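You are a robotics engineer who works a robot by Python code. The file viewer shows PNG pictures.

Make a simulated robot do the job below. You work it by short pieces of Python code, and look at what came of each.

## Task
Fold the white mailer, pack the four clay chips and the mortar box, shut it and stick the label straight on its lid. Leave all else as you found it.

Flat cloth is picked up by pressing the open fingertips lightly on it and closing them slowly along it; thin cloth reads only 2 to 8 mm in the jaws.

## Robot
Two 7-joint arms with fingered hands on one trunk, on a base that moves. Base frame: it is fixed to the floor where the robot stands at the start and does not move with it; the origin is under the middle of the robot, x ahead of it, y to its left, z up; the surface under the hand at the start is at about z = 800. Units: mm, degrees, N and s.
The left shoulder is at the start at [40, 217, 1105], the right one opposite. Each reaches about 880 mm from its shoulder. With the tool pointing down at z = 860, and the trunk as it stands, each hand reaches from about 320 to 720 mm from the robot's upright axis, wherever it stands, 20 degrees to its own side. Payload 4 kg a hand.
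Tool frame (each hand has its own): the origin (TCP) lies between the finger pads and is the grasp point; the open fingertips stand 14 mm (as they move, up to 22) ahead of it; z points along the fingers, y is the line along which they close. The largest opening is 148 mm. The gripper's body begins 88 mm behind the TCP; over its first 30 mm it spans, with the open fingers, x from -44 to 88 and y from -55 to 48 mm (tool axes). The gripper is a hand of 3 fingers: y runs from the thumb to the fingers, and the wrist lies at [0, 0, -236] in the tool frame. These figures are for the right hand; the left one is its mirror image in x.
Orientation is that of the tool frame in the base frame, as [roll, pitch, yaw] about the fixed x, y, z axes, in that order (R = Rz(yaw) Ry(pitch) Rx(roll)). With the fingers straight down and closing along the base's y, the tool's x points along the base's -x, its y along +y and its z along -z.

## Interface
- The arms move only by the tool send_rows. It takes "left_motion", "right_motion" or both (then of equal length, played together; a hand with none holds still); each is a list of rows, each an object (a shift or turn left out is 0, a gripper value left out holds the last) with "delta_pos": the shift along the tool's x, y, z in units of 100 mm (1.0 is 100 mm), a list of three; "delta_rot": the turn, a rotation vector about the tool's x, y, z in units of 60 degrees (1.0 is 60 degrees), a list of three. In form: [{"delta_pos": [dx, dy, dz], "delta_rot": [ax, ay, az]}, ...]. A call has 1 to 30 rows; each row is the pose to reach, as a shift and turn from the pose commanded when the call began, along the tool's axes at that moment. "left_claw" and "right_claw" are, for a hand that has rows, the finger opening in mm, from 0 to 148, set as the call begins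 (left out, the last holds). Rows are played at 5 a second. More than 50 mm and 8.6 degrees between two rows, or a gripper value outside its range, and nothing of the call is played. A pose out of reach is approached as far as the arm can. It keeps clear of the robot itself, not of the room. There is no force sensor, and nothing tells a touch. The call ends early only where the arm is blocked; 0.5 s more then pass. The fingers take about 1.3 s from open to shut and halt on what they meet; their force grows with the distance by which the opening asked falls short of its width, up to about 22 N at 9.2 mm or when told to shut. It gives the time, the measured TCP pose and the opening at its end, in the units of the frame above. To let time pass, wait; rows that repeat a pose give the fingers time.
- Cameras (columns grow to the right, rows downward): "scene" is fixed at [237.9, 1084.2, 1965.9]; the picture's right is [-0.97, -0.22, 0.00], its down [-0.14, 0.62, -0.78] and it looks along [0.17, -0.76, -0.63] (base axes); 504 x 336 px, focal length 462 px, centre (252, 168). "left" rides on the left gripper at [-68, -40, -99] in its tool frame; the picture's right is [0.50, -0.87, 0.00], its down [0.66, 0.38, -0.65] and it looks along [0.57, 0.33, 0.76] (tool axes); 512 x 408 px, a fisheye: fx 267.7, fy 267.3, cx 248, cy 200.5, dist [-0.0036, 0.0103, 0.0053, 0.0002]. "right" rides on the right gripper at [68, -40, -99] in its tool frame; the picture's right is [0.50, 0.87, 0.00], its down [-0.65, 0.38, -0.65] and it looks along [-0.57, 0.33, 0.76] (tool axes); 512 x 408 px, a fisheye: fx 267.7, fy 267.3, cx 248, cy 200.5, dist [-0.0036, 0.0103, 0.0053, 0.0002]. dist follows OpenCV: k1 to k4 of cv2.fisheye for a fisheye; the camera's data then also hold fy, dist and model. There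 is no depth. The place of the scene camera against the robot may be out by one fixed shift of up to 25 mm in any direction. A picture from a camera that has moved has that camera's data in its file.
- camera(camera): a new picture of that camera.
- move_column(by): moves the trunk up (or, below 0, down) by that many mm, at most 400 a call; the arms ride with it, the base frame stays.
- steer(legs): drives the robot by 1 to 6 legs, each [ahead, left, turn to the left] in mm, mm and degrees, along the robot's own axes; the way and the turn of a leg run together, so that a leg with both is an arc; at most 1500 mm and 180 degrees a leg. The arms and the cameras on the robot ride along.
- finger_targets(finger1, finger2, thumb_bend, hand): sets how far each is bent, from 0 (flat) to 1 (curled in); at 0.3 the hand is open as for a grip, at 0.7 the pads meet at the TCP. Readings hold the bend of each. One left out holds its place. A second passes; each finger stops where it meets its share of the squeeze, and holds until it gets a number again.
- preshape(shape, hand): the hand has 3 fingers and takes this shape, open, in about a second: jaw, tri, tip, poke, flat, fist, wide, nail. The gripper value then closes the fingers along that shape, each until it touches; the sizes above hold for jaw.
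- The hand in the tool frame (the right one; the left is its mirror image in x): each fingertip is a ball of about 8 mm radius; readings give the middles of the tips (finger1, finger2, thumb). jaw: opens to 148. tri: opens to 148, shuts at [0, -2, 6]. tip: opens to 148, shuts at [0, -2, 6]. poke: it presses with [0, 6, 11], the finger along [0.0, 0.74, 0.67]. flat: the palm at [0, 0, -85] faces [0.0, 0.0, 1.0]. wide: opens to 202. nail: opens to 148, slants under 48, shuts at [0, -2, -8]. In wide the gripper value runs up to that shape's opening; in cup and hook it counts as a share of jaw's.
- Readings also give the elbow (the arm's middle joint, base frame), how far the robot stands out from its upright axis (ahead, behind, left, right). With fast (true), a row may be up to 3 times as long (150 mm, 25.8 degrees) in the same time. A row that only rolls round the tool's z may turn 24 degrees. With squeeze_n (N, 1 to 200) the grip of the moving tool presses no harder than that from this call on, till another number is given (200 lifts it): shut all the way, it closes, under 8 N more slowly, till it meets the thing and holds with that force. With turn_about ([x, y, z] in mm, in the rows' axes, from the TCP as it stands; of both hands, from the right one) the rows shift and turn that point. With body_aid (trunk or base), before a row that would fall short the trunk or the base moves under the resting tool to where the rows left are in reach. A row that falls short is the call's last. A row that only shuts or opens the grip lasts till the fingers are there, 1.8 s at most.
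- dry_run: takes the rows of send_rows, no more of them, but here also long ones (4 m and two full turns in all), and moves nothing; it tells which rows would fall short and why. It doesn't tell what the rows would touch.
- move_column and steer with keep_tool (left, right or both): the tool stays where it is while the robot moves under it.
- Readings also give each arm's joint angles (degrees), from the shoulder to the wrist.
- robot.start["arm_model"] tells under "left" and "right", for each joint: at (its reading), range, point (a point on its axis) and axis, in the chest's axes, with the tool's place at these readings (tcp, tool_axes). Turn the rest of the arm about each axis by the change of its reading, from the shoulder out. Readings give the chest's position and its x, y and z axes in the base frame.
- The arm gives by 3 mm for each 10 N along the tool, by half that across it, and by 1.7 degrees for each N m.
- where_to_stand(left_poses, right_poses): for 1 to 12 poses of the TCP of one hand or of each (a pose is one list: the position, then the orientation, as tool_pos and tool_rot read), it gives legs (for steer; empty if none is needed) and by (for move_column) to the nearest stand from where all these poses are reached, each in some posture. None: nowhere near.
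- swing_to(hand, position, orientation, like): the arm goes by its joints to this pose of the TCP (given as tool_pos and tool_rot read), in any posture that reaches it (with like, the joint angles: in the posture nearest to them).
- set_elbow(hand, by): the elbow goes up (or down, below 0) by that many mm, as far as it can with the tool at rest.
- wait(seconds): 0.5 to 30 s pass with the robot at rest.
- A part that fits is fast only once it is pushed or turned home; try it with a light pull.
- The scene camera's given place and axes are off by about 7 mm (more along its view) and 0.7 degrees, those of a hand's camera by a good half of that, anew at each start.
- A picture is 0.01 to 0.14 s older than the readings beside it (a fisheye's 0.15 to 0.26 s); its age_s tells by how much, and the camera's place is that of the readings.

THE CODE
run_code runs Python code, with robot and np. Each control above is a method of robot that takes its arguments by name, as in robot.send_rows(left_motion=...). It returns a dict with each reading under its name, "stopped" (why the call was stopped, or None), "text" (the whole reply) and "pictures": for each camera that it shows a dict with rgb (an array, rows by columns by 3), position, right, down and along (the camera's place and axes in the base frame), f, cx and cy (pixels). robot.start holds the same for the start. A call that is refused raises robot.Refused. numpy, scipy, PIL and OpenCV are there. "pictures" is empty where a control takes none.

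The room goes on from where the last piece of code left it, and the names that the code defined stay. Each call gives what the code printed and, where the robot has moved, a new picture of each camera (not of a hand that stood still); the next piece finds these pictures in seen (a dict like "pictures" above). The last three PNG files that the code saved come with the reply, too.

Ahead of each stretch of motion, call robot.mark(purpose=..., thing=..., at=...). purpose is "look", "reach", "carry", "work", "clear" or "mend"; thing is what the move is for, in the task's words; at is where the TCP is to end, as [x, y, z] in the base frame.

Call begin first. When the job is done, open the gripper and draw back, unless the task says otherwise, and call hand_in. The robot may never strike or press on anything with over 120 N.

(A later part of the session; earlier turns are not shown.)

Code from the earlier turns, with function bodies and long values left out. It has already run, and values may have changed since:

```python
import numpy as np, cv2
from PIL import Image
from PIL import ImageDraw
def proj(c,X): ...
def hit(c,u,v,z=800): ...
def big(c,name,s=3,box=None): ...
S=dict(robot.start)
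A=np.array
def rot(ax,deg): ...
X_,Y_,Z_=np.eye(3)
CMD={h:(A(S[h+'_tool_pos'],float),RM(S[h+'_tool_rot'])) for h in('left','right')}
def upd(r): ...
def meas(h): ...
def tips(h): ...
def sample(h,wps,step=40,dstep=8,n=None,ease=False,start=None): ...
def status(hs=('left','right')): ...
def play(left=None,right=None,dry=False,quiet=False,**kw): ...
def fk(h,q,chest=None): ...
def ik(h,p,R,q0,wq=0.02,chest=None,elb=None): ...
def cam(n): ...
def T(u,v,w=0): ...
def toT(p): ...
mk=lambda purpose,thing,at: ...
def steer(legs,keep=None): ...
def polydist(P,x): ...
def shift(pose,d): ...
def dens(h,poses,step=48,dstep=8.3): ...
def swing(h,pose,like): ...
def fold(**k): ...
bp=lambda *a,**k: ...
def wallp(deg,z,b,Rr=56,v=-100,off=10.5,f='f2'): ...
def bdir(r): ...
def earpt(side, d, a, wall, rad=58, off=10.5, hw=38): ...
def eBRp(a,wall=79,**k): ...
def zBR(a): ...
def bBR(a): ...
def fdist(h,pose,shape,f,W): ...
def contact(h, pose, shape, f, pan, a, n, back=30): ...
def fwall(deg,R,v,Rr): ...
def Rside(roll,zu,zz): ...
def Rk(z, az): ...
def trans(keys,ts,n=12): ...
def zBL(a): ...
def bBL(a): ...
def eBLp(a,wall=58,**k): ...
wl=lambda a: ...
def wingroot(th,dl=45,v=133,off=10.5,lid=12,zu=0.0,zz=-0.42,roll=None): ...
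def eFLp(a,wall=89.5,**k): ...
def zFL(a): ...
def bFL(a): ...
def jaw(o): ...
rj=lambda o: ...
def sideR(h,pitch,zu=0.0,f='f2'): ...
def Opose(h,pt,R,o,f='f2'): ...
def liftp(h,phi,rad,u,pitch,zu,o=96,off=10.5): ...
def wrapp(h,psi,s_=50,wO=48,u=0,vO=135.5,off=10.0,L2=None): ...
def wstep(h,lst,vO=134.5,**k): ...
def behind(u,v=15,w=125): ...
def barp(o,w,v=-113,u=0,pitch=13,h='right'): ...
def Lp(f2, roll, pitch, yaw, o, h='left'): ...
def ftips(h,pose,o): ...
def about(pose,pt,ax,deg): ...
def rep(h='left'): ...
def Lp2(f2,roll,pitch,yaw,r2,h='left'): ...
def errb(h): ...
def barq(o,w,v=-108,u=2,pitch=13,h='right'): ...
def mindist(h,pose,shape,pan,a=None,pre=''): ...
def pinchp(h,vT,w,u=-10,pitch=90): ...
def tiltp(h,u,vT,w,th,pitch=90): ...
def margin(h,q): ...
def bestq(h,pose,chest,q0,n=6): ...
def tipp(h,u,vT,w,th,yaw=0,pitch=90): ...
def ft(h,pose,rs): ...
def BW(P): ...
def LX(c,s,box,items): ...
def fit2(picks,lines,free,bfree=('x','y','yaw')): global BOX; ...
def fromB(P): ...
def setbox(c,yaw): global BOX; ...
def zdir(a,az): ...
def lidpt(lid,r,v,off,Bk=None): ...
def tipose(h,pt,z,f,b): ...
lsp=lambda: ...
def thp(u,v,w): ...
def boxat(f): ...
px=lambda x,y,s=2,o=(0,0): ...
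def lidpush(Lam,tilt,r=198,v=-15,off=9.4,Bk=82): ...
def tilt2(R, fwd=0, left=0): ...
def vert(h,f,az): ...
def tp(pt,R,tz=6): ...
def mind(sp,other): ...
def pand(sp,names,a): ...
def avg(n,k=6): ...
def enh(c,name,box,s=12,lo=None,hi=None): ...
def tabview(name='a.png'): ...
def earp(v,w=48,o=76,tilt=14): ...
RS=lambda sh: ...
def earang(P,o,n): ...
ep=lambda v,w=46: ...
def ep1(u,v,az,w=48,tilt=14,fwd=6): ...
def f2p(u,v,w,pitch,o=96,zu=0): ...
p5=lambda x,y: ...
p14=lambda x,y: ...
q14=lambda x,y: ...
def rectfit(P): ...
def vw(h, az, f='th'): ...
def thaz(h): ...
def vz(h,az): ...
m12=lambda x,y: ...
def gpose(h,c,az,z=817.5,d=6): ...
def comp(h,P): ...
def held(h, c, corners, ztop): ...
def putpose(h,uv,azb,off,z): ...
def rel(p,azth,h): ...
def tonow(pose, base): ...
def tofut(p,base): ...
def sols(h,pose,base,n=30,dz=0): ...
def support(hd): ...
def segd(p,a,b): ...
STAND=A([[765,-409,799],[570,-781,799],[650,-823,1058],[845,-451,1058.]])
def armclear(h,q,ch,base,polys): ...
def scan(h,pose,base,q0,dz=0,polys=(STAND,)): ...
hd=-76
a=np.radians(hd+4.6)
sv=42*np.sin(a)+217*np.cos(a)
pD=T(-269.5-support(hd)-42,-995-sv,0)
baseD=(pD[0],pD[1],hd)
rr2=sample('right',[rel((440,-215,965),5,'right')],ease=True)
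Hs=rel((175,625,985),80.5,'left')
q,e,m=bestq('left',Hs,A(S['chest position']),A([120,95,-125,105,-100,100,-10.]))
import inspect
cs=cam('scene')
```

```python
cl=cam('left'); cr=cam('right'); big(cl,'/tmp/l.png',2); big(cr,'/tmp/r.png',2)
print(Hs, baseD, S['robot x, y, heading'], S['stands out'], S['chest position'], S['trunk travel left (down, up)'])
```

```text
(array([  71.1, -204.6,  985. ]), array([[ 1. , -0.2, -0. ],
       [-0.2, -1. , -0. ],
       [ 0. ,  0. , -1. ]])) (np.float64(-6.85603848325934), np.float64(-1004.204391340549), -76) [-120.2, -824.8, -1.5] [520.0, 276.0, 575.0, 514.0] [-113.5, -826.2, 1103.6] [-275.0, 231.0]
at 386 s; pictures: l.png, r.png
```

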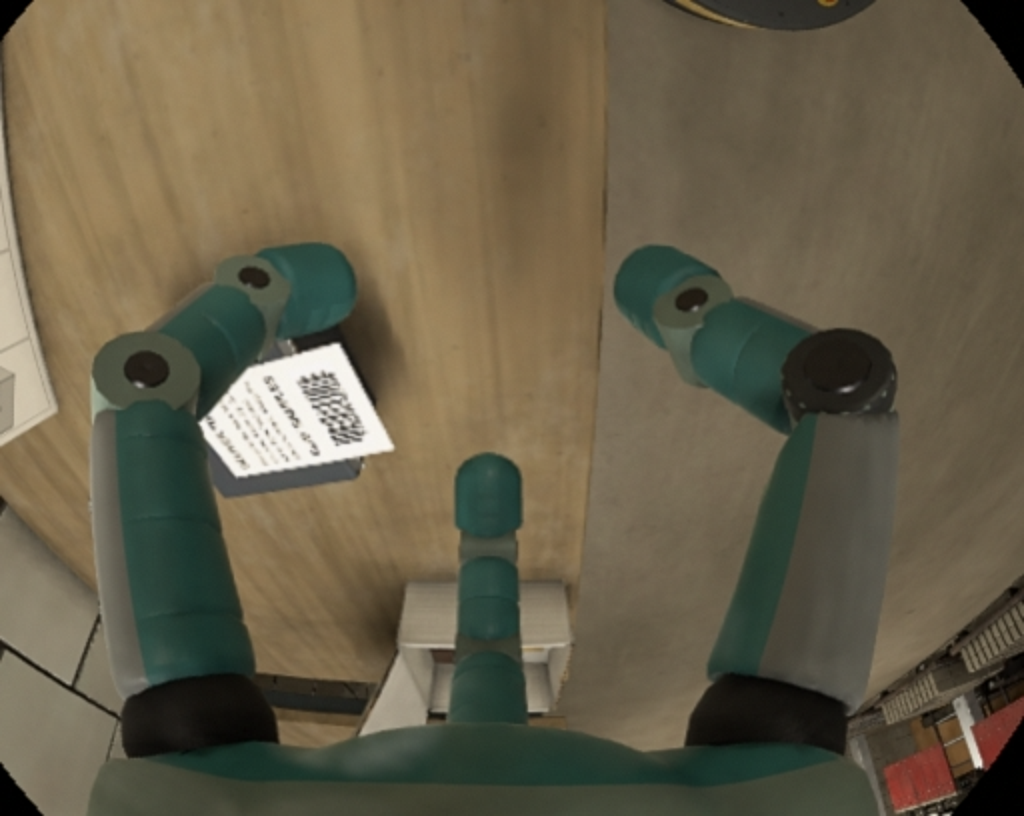

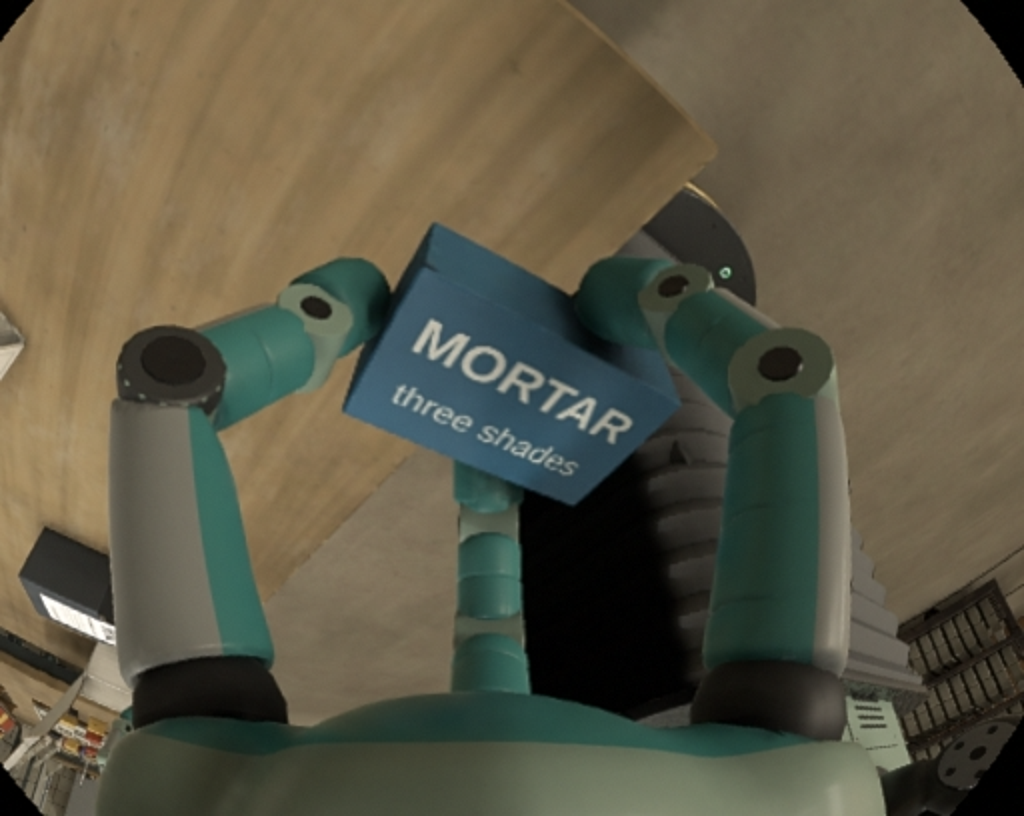

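```python
Hs=rel((175,625,985),80.5,'left')
mk('reach','dark clay chip',(874,-953,900))
swing('left',Hs,[75,116,-61,105,-127,130,25])
cl=cam('left'); cs=cam('scene'); big(cs,'/tmp/s.png',2)
```

```text
None
left pos [  70.5 -204.   984.5] err [-0.6  0.6 -0.5] angerr 0.4 open 70.6 bend [0.51, 0.51, 0.51] q [71.7, 117.2, -59.6, 104.9, -123.0, 126.3, 26.9] elb [-197.6, -272.8, 1161.6]
at 390 s; pictures: scene, left, s.png
```

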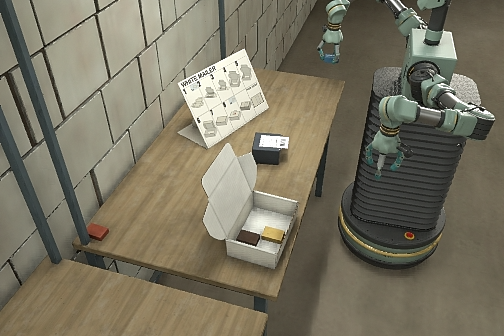

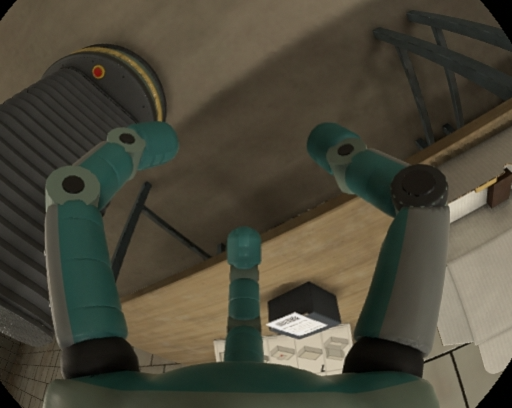

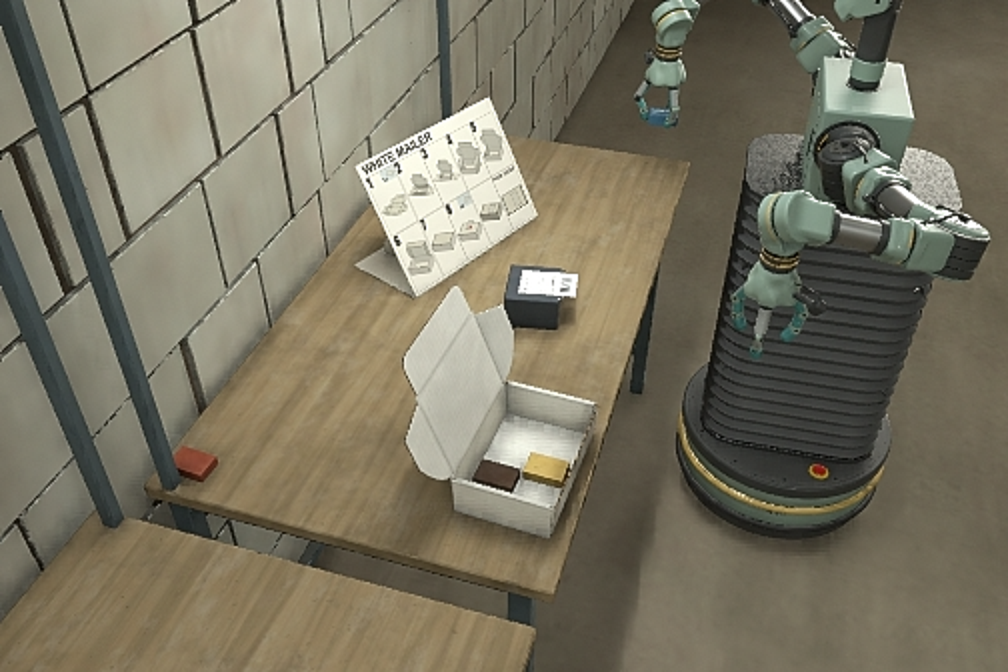

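```python
def leg(goal,start=None):
    x,y,hd=start if start is not None else S['robot x, y, heading']
    d=(rot(Z_,-hd)@A([goal[0]-x,goal[1]-y,0]))[:2]; th=np.radians(goal[2]-hd)
    if abs(th)>1e-4:
        V=A([[np.sin(th),-(1-np.cos(th))],[1-np.cos(th),np.sin(th)]])/th; d=np.linalg.solve(V,d)
    return [round(float(d[0]),1),round(float(d[1]),1),round(float(goal[2]-hd),1)]
def legpath(l,start=None,n=10):
    x,y,hd=start if start is not None else S['robot x, y, heading']; out=[]
    for t in np.linspace(0,1,n+1):
        th=np.radians(l[2])*t; d=A(l[:2])*t
        if abs(th)>1e-6: d=A([[np.sin(th),-(1-np.cos(th))],[1-np.cos(th),np.sin(th)]])/th@d
        p=rot(Z_,hd)@A([d[0],d[1],0]); out.append((x+p[0],y+p[1],hd+l[2]*t))
    return out
l=leg((-105,-985,-76)); print(l)
for b in legpath(l):
    hp=tofut(CMD['left'][0],b)
    print(np.round(b),'gap %.0f'%(-269.5-toT(A([b[0],b[1],0]))[0]-support(b[2])),hp,'stand %.0f'%polydist(STAND,hp))
steer([l])
for h in CMD: CMD[h]=meas(h)
cl=cam('left'); cs=cam('scene'); big(cs,'/tmp/s.png',2); big(cl,'/tmp/l.png',2)
```

```text
[120.4, -124.0, -74.5]
[-120. -825.   -2.] gap 145 [  71.1 -204.6  985. ] stand 733
[-109. -838.   -9.] gap 131 [ 160.8 -248.1  985. ] stand 638
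[-100. -853.  -16.] gap 111 [ 244.  -302.8  985. ] stand 544
[ -93. -869.  -24.] gap 96 [ 319.5 -367.9  985. ] stand 452
[ -88. -885.  -31.] gap 87 [ 385.9 -442.2  985. ] stand 364
[ -86. -902.  -39.] gap 82 [ 442.1 -524.5  985. ] stand 281
[ -85. -920.  -46.] gap 84 [ 487.1 -613.3  985. ] stand 204
[ -87. -937.  -54.] gap 90 [ 520.3 -707.3  985. ] stand 135
[ -91. -954.  -61.] gap 102 [ 540.9 -804.8  985. ] stand 83
[ -97. -970.  -69.] gap 119 [ 548.8 -904.1  985. ] stand 121
[-105. -985.  -76.] gap 141 [  543.7 -1003.6   985. ] stand 210
base [-105.7 -985.6  -76.6] None
left pos [  544.  -1014.7   984.9] err [ 1.2 -3.7 -0.1] angerr 0.3 open 70.6 bend [0.51, 0.51, 0.51] q [71.7, 117.2, -59.6, 104.9, -123.0, 126.3, 26.8] elb [411.8, -773.3, 1163.0]
right pos [ -213.  -1463.    964.3] err [-0.1  0.4 -0.7] angerr 0.5 open 44.1 bend [0.56, 0.57, 0.55] q [127.8, 41.0, -123.8, 114.0, -92.2, 87.3, 30.8] elb [-467.6, -1358.4, 1267.8]
at 394 s; pictures: scene, right, left, s.png, l.png
```

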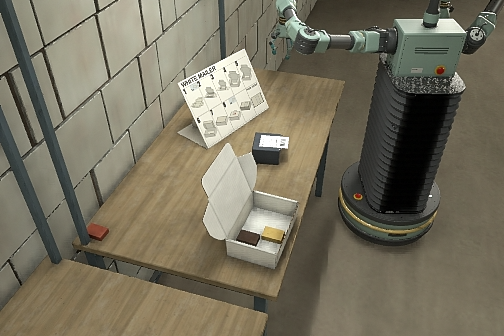

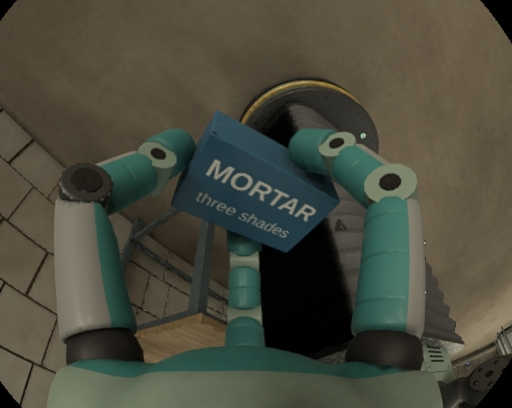

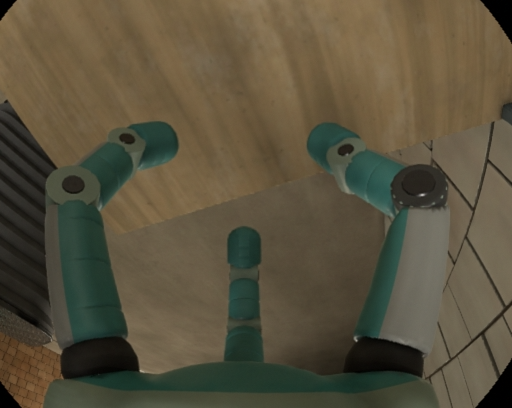

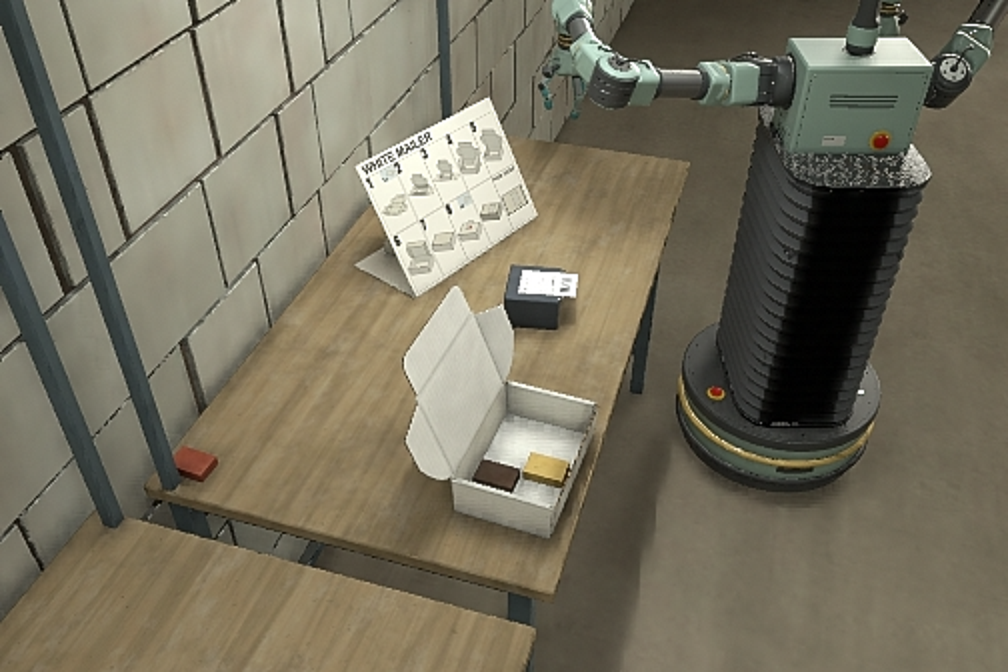

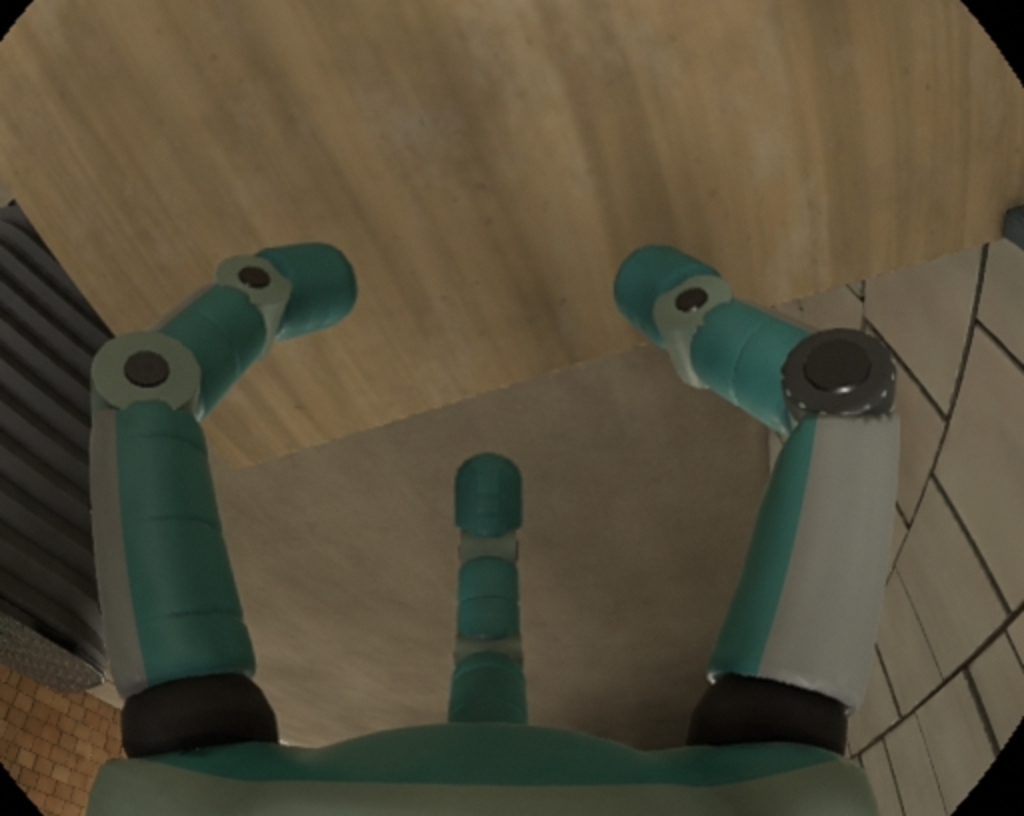

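```python
cr=cam('right'); cs=avg('scene',4)
def draw(c,name,lines,s=3,box=None):
    img=c['rgb']; box=box or (0,0,img.shape[1],img.shape[0])
    im=Image.fromarray(img[box[1]:box[3],box[0]:box[2]]).resize(((box[2]-box[0])*s,(box[3]-box[1])*s),Image.BICUBIC); d=ImageDraw.Draw(im,'RGBA')
    cols=[(255,0,0,200),(0,255,255,200),(0,255,0,200),(255,0,255,200),(255,255,0,200)]
    for i,W in enumerate(lines):
        W=A(W,float); W=np.concatenate([np.linspace(W[j],W[j+1],8) for j in range(len(W)-1)])
        uv=(proj(c,W)+0.5-A(box[:2]))*s; d.line([tuple(p) for p in uv],fill=cols[i%5],width=1)
    im.save(name)
def circ(b,r,z): return [A([b[0]+r*np.cos(a),b[1]+r*np.sin(a),z]) for a in np.linspace(0,2*np.pi,40)]
def colm(b,z):
    pts=[]
    for cx,cy,a0 in((167,100,0),(-167,100,90),(-167,-100,180),(167,-100,270)):
        for a in np.radians(np.linspace(a0,a0+90,6)): pts.append(rot(Z_,b[2])@A([cx+60*np.cos(a),cy+60*np.sin(a),0])+A([b[0],b[1],z]))
    return pts+pts[:1]
b=S['robot x, y, heading']
legp=[T(-224,-1100,0)+A([0,0,z-800]) for z in(0,780)]
print(legp)
L=[circ(b,276,100),circ(baseD,276,100),colm(b,800),colm(baseD,800),legp,[T(-269.5,257,0),T(-269.5,-1170,0)]]
draw(cs,'/tmp/s.png',L,5,(280,40,480,270)); draw(cr,'/tmp/r.png',L,3,(80,60,420,380))
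```

```text
[array([  281.7, -1103.3,     0. ]), array([  281.7, -1103.3,   780. ])]
at 394 s; pictures: s.png, r.png
```

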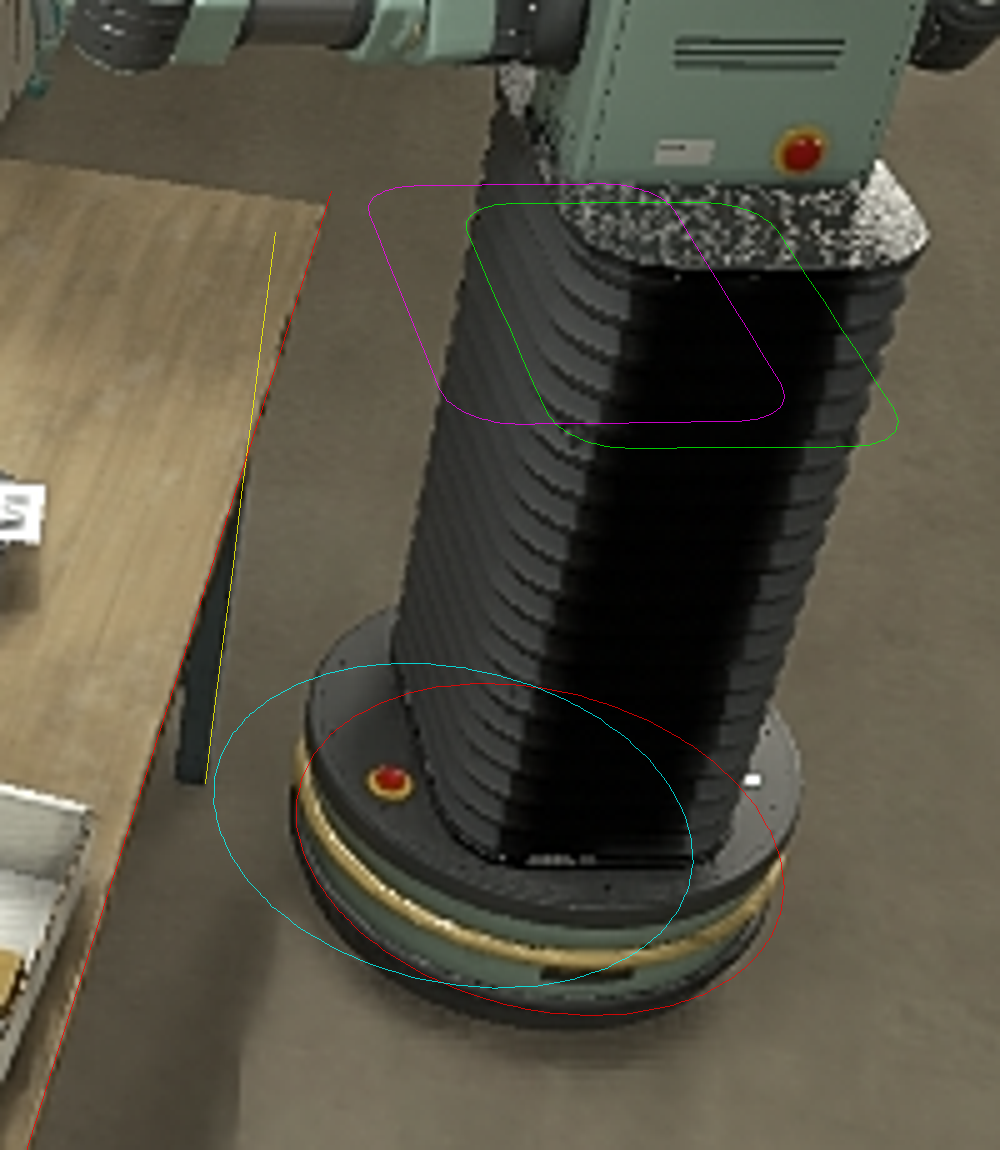

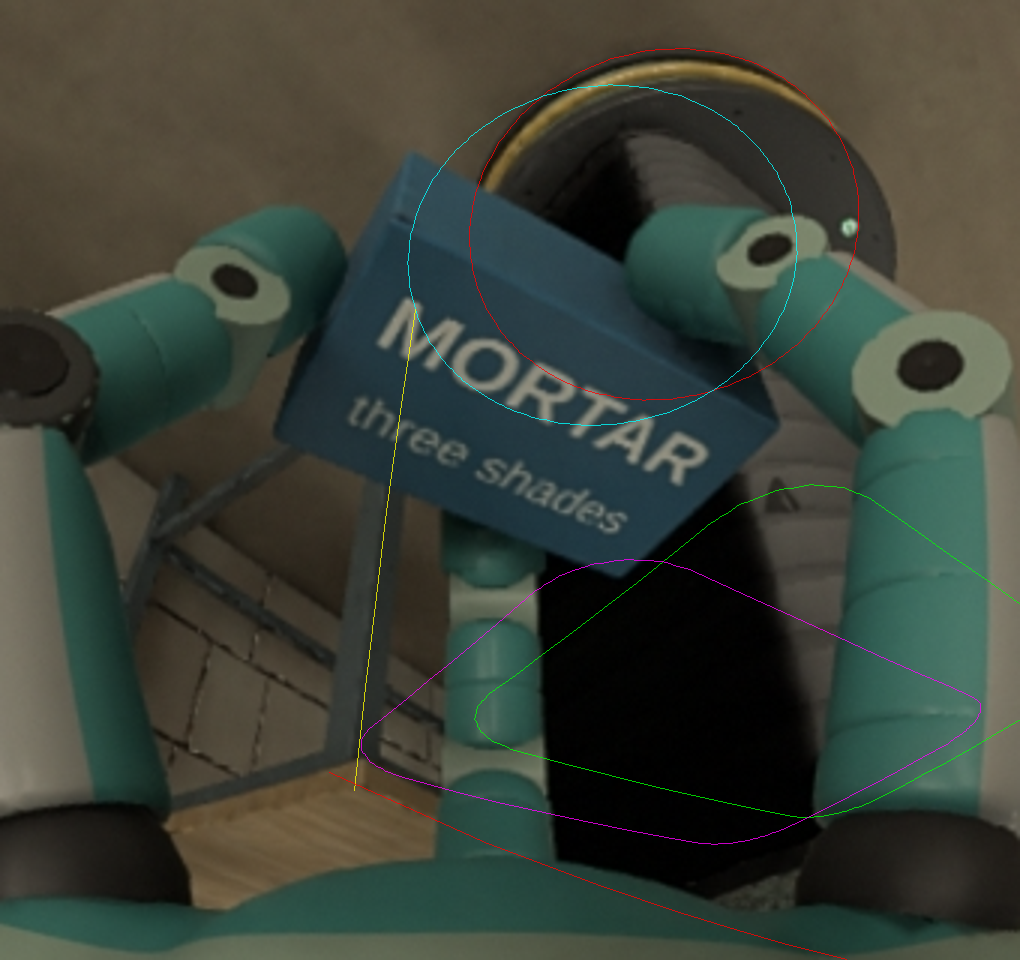

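```python
cD=A([868.5,-954]); G=gpose('left',cD,4.5,z=819.5,d=4); G=(G[0],rot(Y_,-5)@G[1])
q0=S['left_joint angles']
for bb in [(-7,-1004,-76.6),(-15,-1000,-76.6),(-25,-995,-76.6),(-10,-990,-76.6)]:
    print(bb,'legclr %.0f'%(np.hypot(281.7+3-bb[0],-1063-bb[1])-278))
    scan('left',G,bb,q0)
    P=tonow(G,bb); pts=fk('left',q0)[2]; w=P[0]+P[1]@A([0,0,-236]); print('   wrist dist',np.linalg.norm(w-pts[1]))
```

```text
(-7, -1004, -76.6) legclr 20
    e0.0 [  89.2   90.3 -112.1   25.3  -96.7   89.9  -11.8] m 23 elb [ 575.5 -933.3 1090.3] clr 60
    e1.0 [-48.9 101.7 -36.1  27.6 -26.1  76.5 -19.2] m 17 elb [ 579.1 -966.3 1120.9] clr 89
    e2.3 [-46.7 102.8 -40.8  30.  -22.5  74.3 -19.2] m 19 elb [ 578.8 -968.2 1127.8] clr 91
   wrist dist 640.8753261102929
(-15, -1000, -76.6) legclr 28
    e1.6 [ 65.3  83.7 -85.2  10.9 -99.5  93.6 -20.6] m 9 elb [ 570.9 -968.4 1075.2] clr 84
    e2.0 [  98.3   84.6 -144.    16.1  -71.5   87.7  -17.6] m 3 elb [ 570.9 -958.4 1085.4] clr 77
    e2.5 [ 103.4   85.8 -144.    18.4  -76.9   87.3  -15.8] m 3 elb [ 570.5 -952.6 1088.7] clr 74
   wrist dist 648.6178818881048
(-25, -995, -76.6) legclr 39
    e7.4 [  66.    83.2  -84.9   10.9 -100.    91.7  -19.3] m 9 elb [ 561.  -966.5 1074.9] clr 83
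    e7.4 [ 68.8  83.6 -91.4  11.8 -96.   90.9 -18.6] m 10 elb [ 561.  -964.2 1075.9] clr 81
    e7.6 [  84.5   84.4 -120.7   14.5  -81.4   87.9  -16.9] m 13 elb [ 561.  -958.3 1081. ] clr 77
   wrist dist 658.3389120088966
(-10, -990, -76.6) legclr 26
    e0.0 [ 73.8  87.5 -96.2  21.4 -97.3  91.1 -13.1] m 19 elb [ 574.8 -936.9 1086.1] clr 62
    e0.3 [ 110.4   86.8 -144.    22.3  -84.7   87.9  -12.4] m 3 elb [ 575.1 -937.7 1092.5] clr 64
    e0.5 [ 111.6   87.1 -144.    22.8  -86.1   87.9  -12. ] m 3 elb [ 574.9 -936.1 1092.7] clr 63
   wrist dist 643.1891102250454
at 394 s; pictures: none, as the robot has not moved
```

```python
l=leg((-7,-1000,-76.6)); print(l)
steer([l])
for h in CMD: CMD[h]=meas(h)
cl=cam('left'); cs=cam('scene'); big(cs,'/tmp/s.png',4,(240,0,480,260)); big(cl,'/tmp/l.png',2)
print(S['stopped'],S['text'][:200])
```

```text
[36.9, 92.7, 0.0]
base [  -10.4 -1005.2   -76.7] None
left pos [  640.3 -1027.4   985.6] err [1.1 8.  0.7] angerr 0.2 open 70.6 bend [0.51, 0.51, 0.51] q [71.7, 117.3, -59.6, 104.9, -123.0, 126.3, 26.8] elb [509.6, -786.4, 1164.5]
right pos [ -115.7 -1476.8   963. ] err [ 2.8  5.6 -1.3] angerr 0.2 open 43.7 bend [0.56, 0.57, 0.55] q [127.8, 41.1, -123.8, 114.0, -92.2, 87.3, 30.8] elb [-369.3, -1376.2, 1266.2]
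None t: 395.9
left_tool_pos: [640.3, -1027.4, 985.6]
left_tool_rot: [-179.8, 0.1, -86.2]
left_opening: 70.6
left_shape: jaw
left_bend: [0.51, 0.51, 0.51]
left_fingertips: [[-36.8, 22.2, 5.4], [37.0, 22.5,
at 396 s; pictures: scene, right, left, s.png, l.png
```

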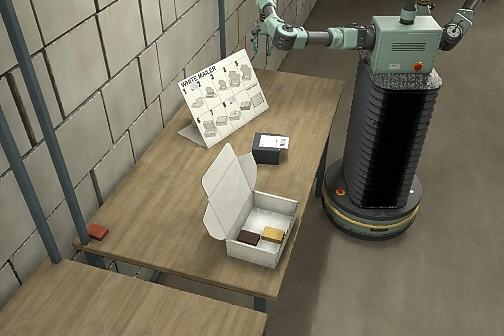

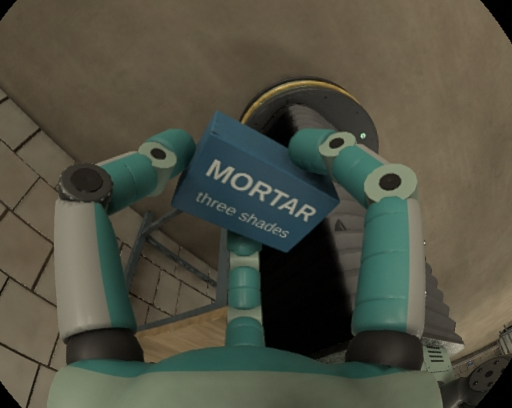

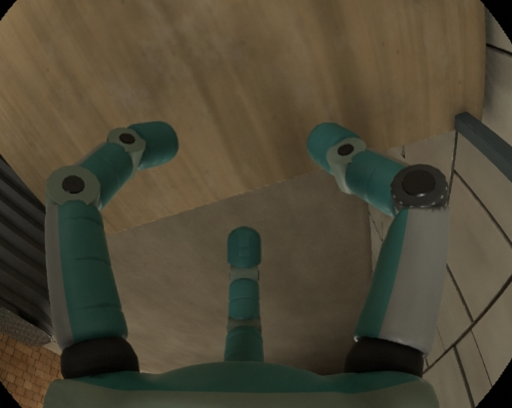

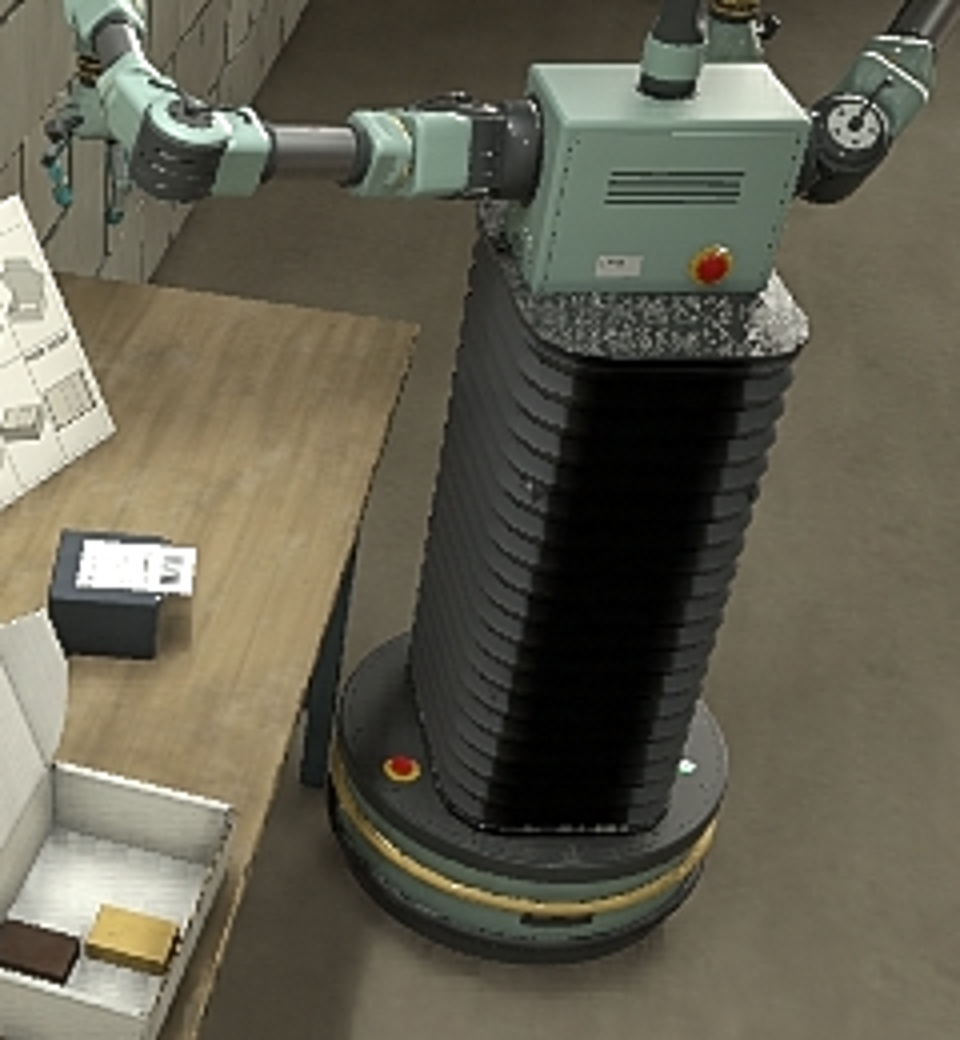

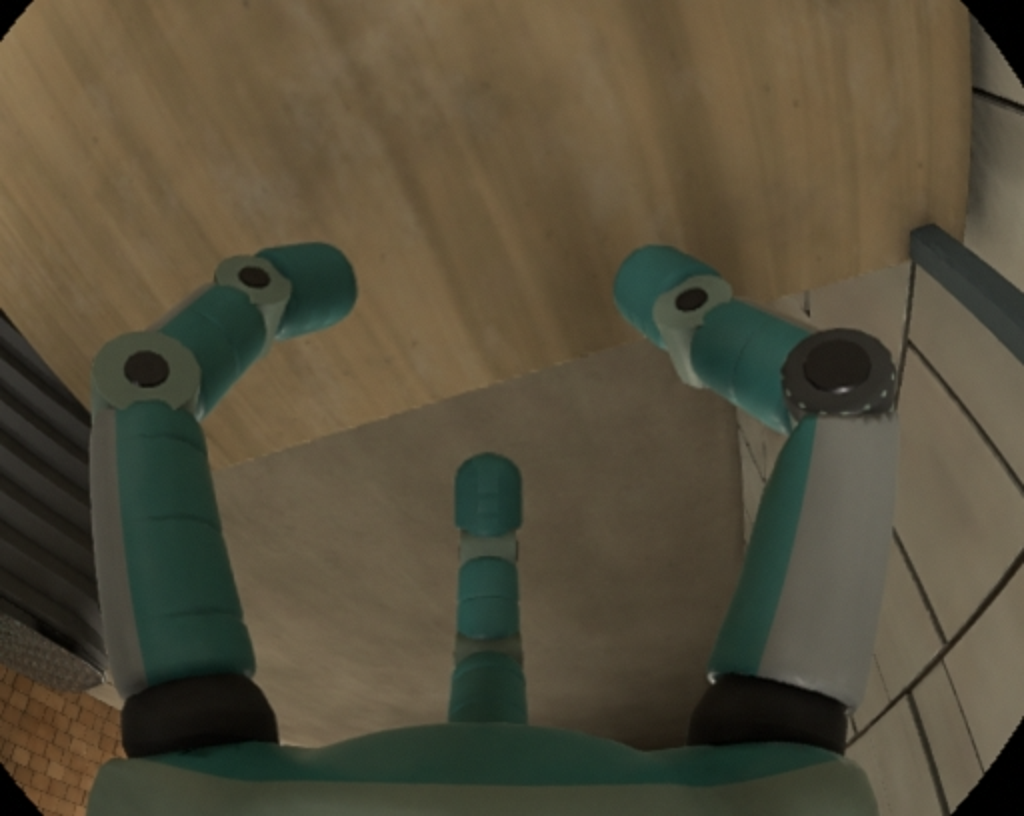

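```python
Hv=shift(G,(-8,0,55))
path=dens('left',[(A([790,-975,945.]),rot(Y_,-4)@vz('left',4.5)),Hv],step=42)
q=A(S['left_joint angles'],float); b=S['robot x, y, heading']
for P in path+[G]:
    q,e,pts=ik('left',*P,q,0.05); print(P[0],'e%.1f'%e,q,'elb',pts[3],'clr %.0f'%armclear('left',q,None,b,[STAND]))
play(left=path+dens('left',[G])[-1:],dry=True);
```

```text
[  677.7 -1014.3   975.5] e0.0 [  70.7  115.6  -61.8   97.4 -124.1  122.9   22.5] elb [ 515.8 -789.2 1160.1] clr 92
[  715.1 -1001.2   965.3] e0.0 [  70.   114.2  -63.7   89.1 -124.5  119.6   17.3] elb [ 521.1 -796.8 1157.7] clr 81
[ 752.6 -988.1  955.1] e0.0 [  69.2  111.9  -65.    79.7 -124.8  116.5   11.7] elb [ 528.8 -808.9 1153.7] clr 70
[ 790. -975.  945.] e0.0 [  68.1  108.7  -65.4   68.8 -125.1  113.7    5.4] elb [ 538.9 -826.6 1148.1] clr 60
[ 814.8 -967.9  921.5] e0.0 [  69.3  105.5  -69.1   60.4 -123.4  109.3    2. ] elb [ 547.7 -843.  1137.5] clr 48
[ 839.7 -960.8  898. ] e0.0 [  69.9  101.2  -72.3   49.9 -121.1  105.    -2.6] elb [ 557.6 -866.1 1126.1] clr 43
[ 864.5 -953.7  874.5] e0.1 [  69.6   94.8  -73.7   34.5 -119.   101.7  -10.4] elb [ 568.9 -903.1 1111.3] clr 50
[ 872.5 -953.7  819.5] e0.1 [ 58.6  88.6 -80.1  22.8 -98.3  90.9 -13. ] elb [ 574.9 -937.  1087.2] clr 63
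every row is in reach
left fingertips at the last pose, as now bent (base frame): [[849.0, -918.0, 811.0], [855.0, -992.0, 811.0], [916.0, -950.0, 817.0]]
at 396 s; pictures: scene
```

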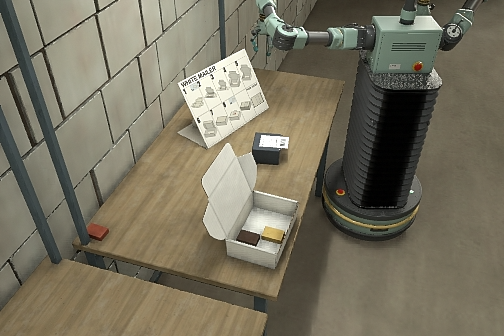

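```python
path=dens('left',[(A([815,-1000,950.]),rot(Y_,-4)@vz('left',4.5)),Hv],step=42)
q=A(S['left_joint angles'],float)
for P in path:
    q,e,pts=ik('left',*P,q,0.05); print(P[0],'e%.1f'%e,'clr %.0f'%armclear('left',q,None,b,[STAND]))
mk('reach','dark clay chip',G[0])
play(left=path,left_claw=90)
cl=avg('left',3); big(cl,'/tmp/l.png',2); cs=cam('scene'); big(cs,'/tmp/s.png',4,(140,0,380,200))
```

```text
[  675.2 -1021.9   978.5] e0.0 clr 93
[  710.2 -1016.4   971.4] e0.0 clr 85
[  745.1 -1011.    964.2] e0.0 clr 77
[  780.1 -1005.5   957.1] e0.0 clr 71
[  815. -1000.   950.] e0.1 clr 67
[ 831.5 -984.6  924.8] e0.0 clr 59
[ 848.  -969.1  899.7] e0.0 clr 52
[ 864.5 -953.7  874.5] e0.0 clr 51
["left joints allow a turn about the tool's z of: [160.0, -180.0]"]
left pos [ 866.3 -953.   874.1] err [ 1.8  0.7 -0.4] angerr 0.1 open 90.1 bend [0.46, 0.46, 0.46] q [60.9, 95.2, -66.9, 33.0, -116.1, 101.1, -11.8] elb [571.0, -909.0, 1114.6]
at 398 s; pictures: scene, left, l.png, s.png
```

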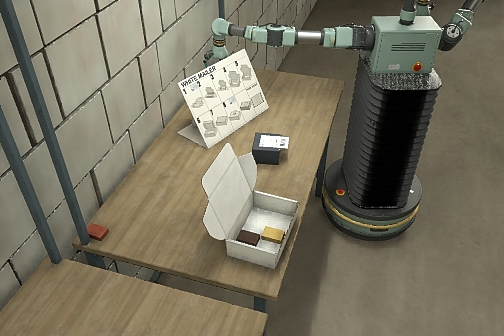

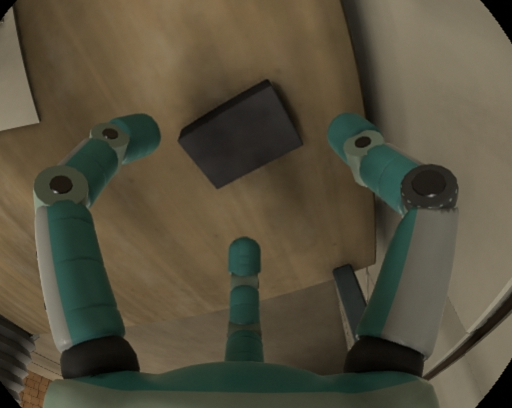

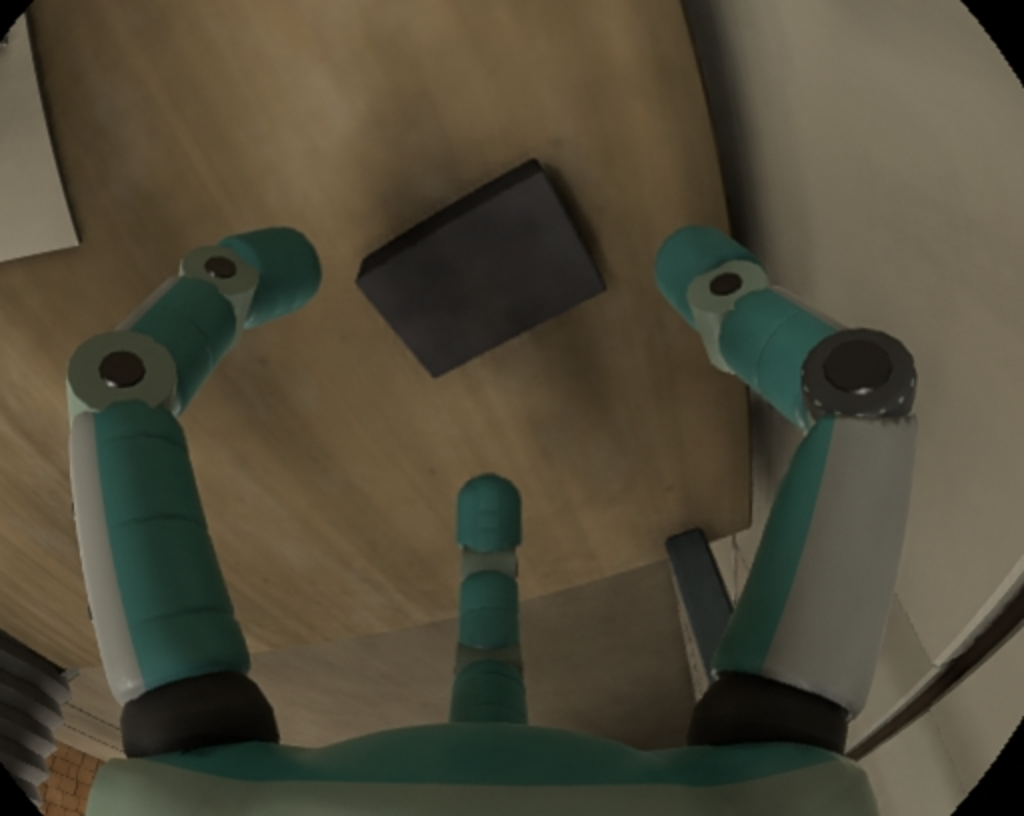

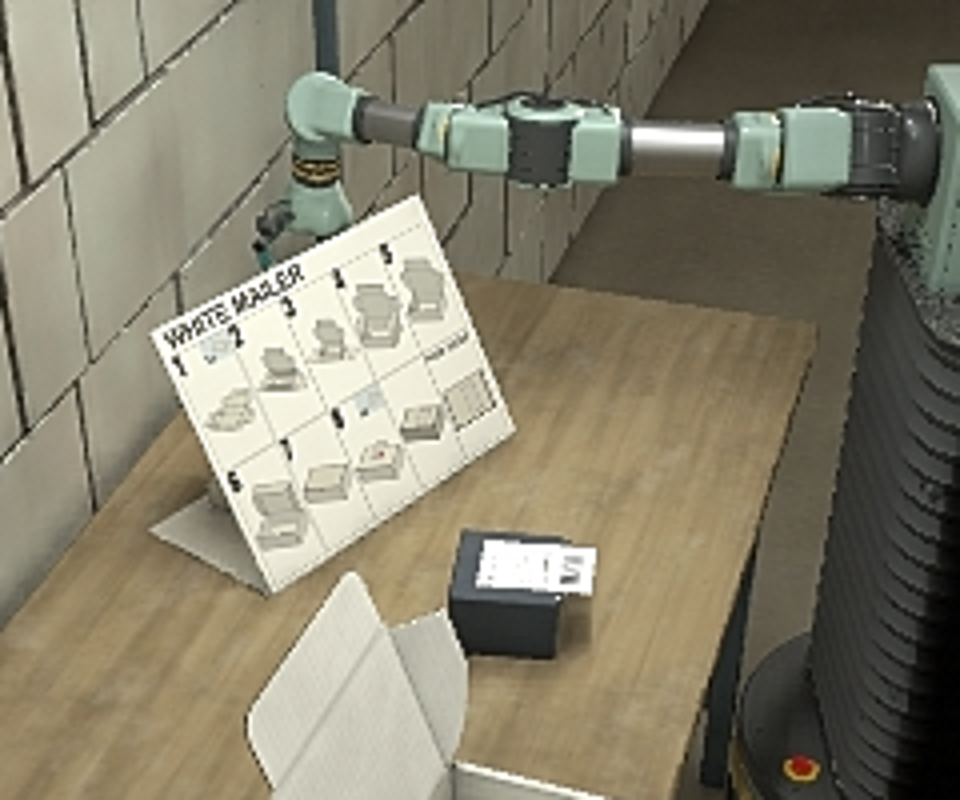

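```python
enh(cl,'/tmp/l.png',(165,70,315,200),7,lo=10,hi=130)
top=[(357,282),(545,171),(607,288),(436,378)]
for z in(818,820.5,823):
    P=A([hit(cl,*px(*q),z) for q in top]); rectfit(P)
print(A([hit(cl,*px(*q),799.5) for q in[(364,260),(534,159)]]),P)
print('wall/table back edge',[hit(cl,*px(*q),799.5) for q in[(683,2),(730,228),(750,527)]])
```

```text
c [ 871.5 -953.8] L 68.7 W 46.6 az 4.3 (short 4.1)
c [ 872.  -952.6] L 67.6 W 45.8 az 4.3 (short 4.1)
c [ 872.4 -951.4] L 66.5 W 45.1 az 4.3 (short 4.1)
[[ 835.3 -933.4  799.5]
 [ 903.5 -928.3  799.5]] [[ 837.5 -931.4  823. ]
 [ 904.  -926.5  823. ]
 [ 907.1 -971.4  823. ]
 [ 840.8 -976.5  823. ]]
wall/table back edge [array([ 970.4, -897. ,  799.5]), array([ 962.5, -982.2,  799.5]), array([  945.2, -1189.1,   799.5])]
at 398 s; pictures: l.png
```

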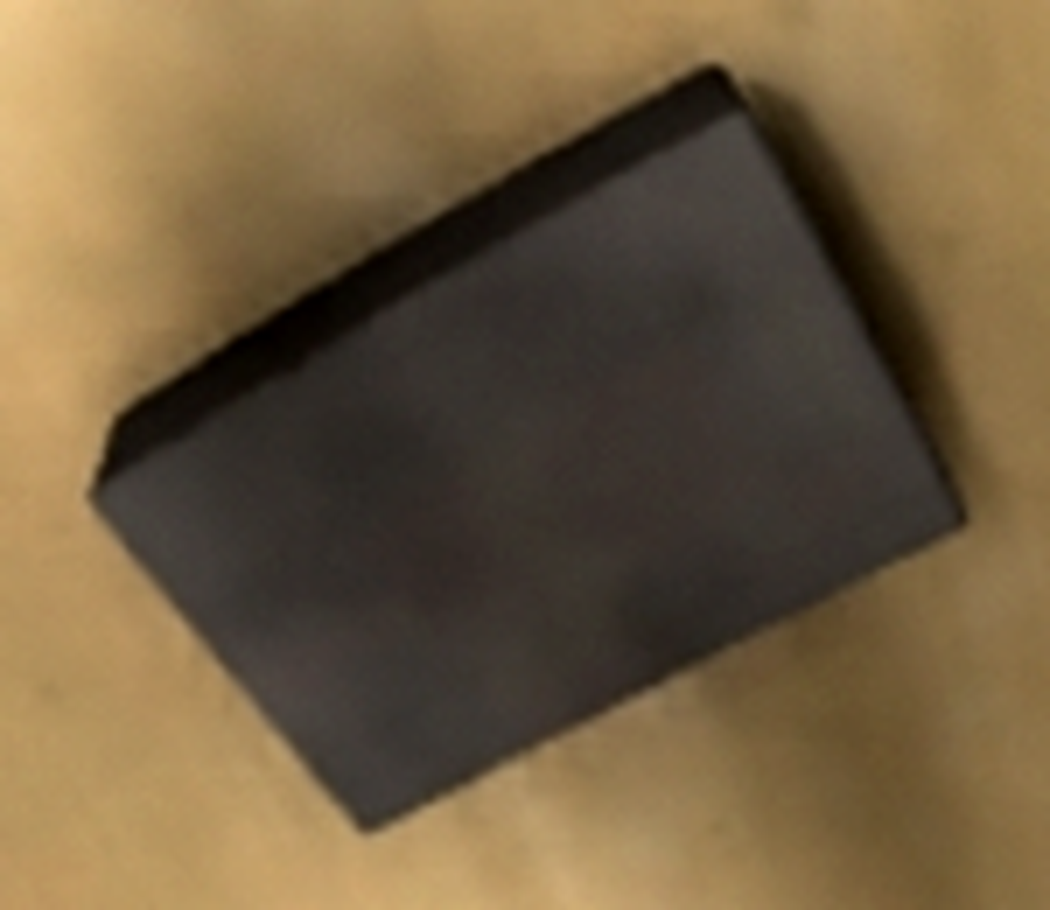

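```python
cD=A([871.3,-953.8]); G=gpose('left',cD,4.3,z=818,d=4.5); G=(G[0],rot(Y_,-5)@G[1])
Gc=shift(G,(-1.2,-0.5,0))
path=[shift(Gc,(-1,0,34)),shift(Gc,(0,0,12)),Gc]
r=play(left=path,dry=True)
if 'every row is in reach' in r['text']:
    play(left=path)
    print(tips('left'))
    cl=avg('left',2); big(cl,'/tmp/l.png',2)
```

```text
every row is in reach
left fingertips at the last pose, as now bent (base frame): [[847.0, -910.0, 809.0], [854.0, -1002.0, 809.0], [929.0, -950.0, 816.0]]
["left joints allow a turn about the tool's z of: [150.0, -190.0]"]
left pos [ 877.8 -952.6  818.2] err [3.2 1.4 0.2] angerr 0.2 open 90.1 bend [0.46, 0.46, 0.46] q [55.2, 84.5, -69.0, 11.9, -105.7, 94.5, -21.0] elb [573.0, -964.8, 1079.5]
[[  848.4  -908.3   810.1]
 [  856.2 -1000.4   809.9]
 [  931.2  -948.3   816.4]]
at 399 s; pictures: scene, left, l.png
```

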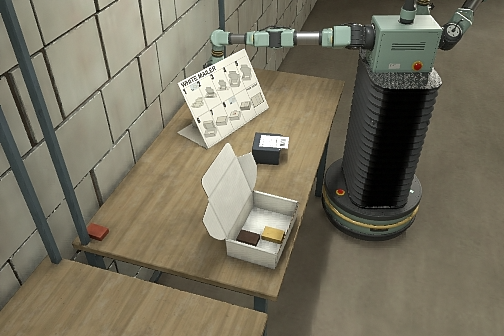

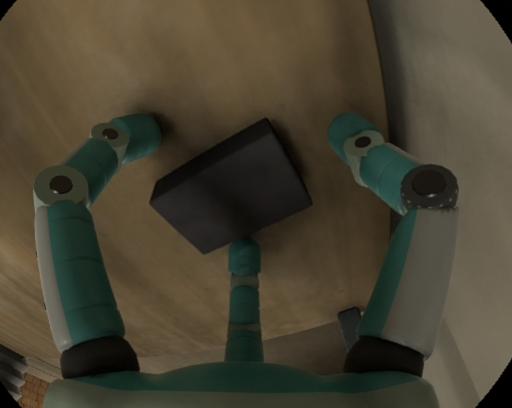

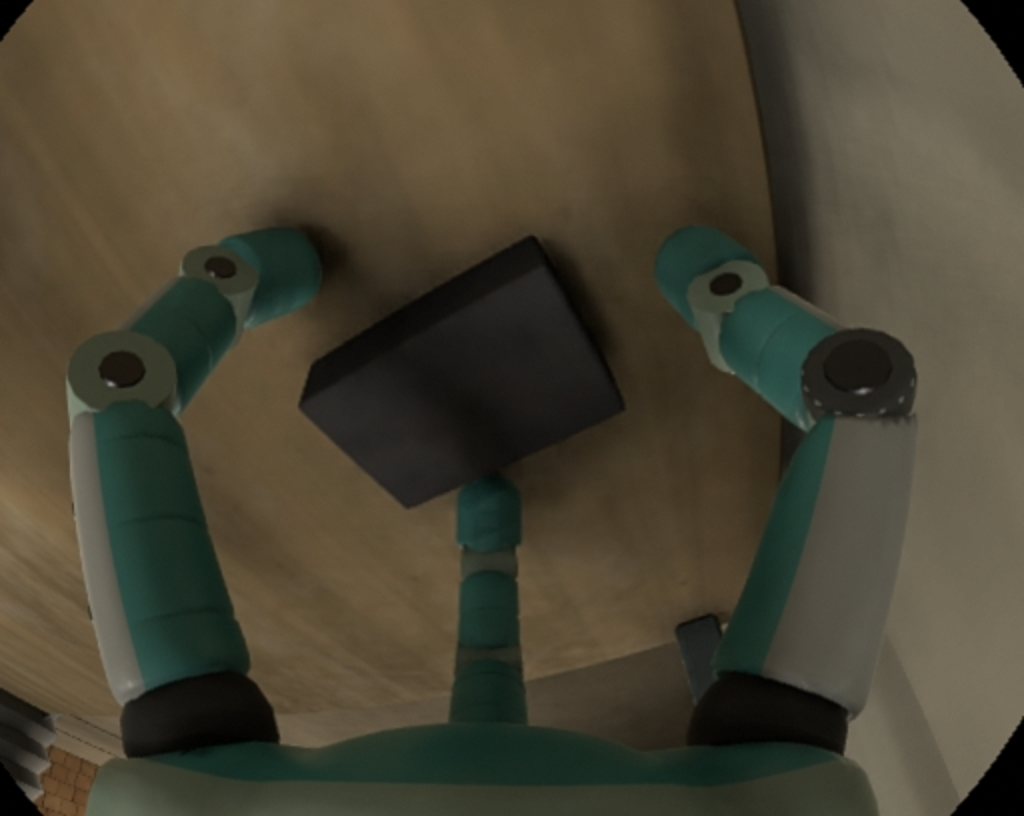

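```python
upd(robot.finger_targets(finger1=0.60,finger2=0.60,thumb_bend=0.565,hand='left')); status(['left']); print(tips('left'))
cl=avg('left',2); big(cl,'/tmp/l.png',2)
```

```text
left pos [ 877.8 -953.   817.9] err [ 3.2  1.  -0.1] angerr 0.2 open 51.9 bend [0.51, 0.56, 0.56] q [55.2, 84.4, -69.0, 11.9, -105.7, 94.5, -21.0] elb [575.1, -964.1, 1078.1]
[[ 855.1 -917.4  809.8]
 [ 864.  -983.3  810.1]
 [ 912.2 -950.8  814.3]]
at 401 s; pictures: scene, left, l.png
```

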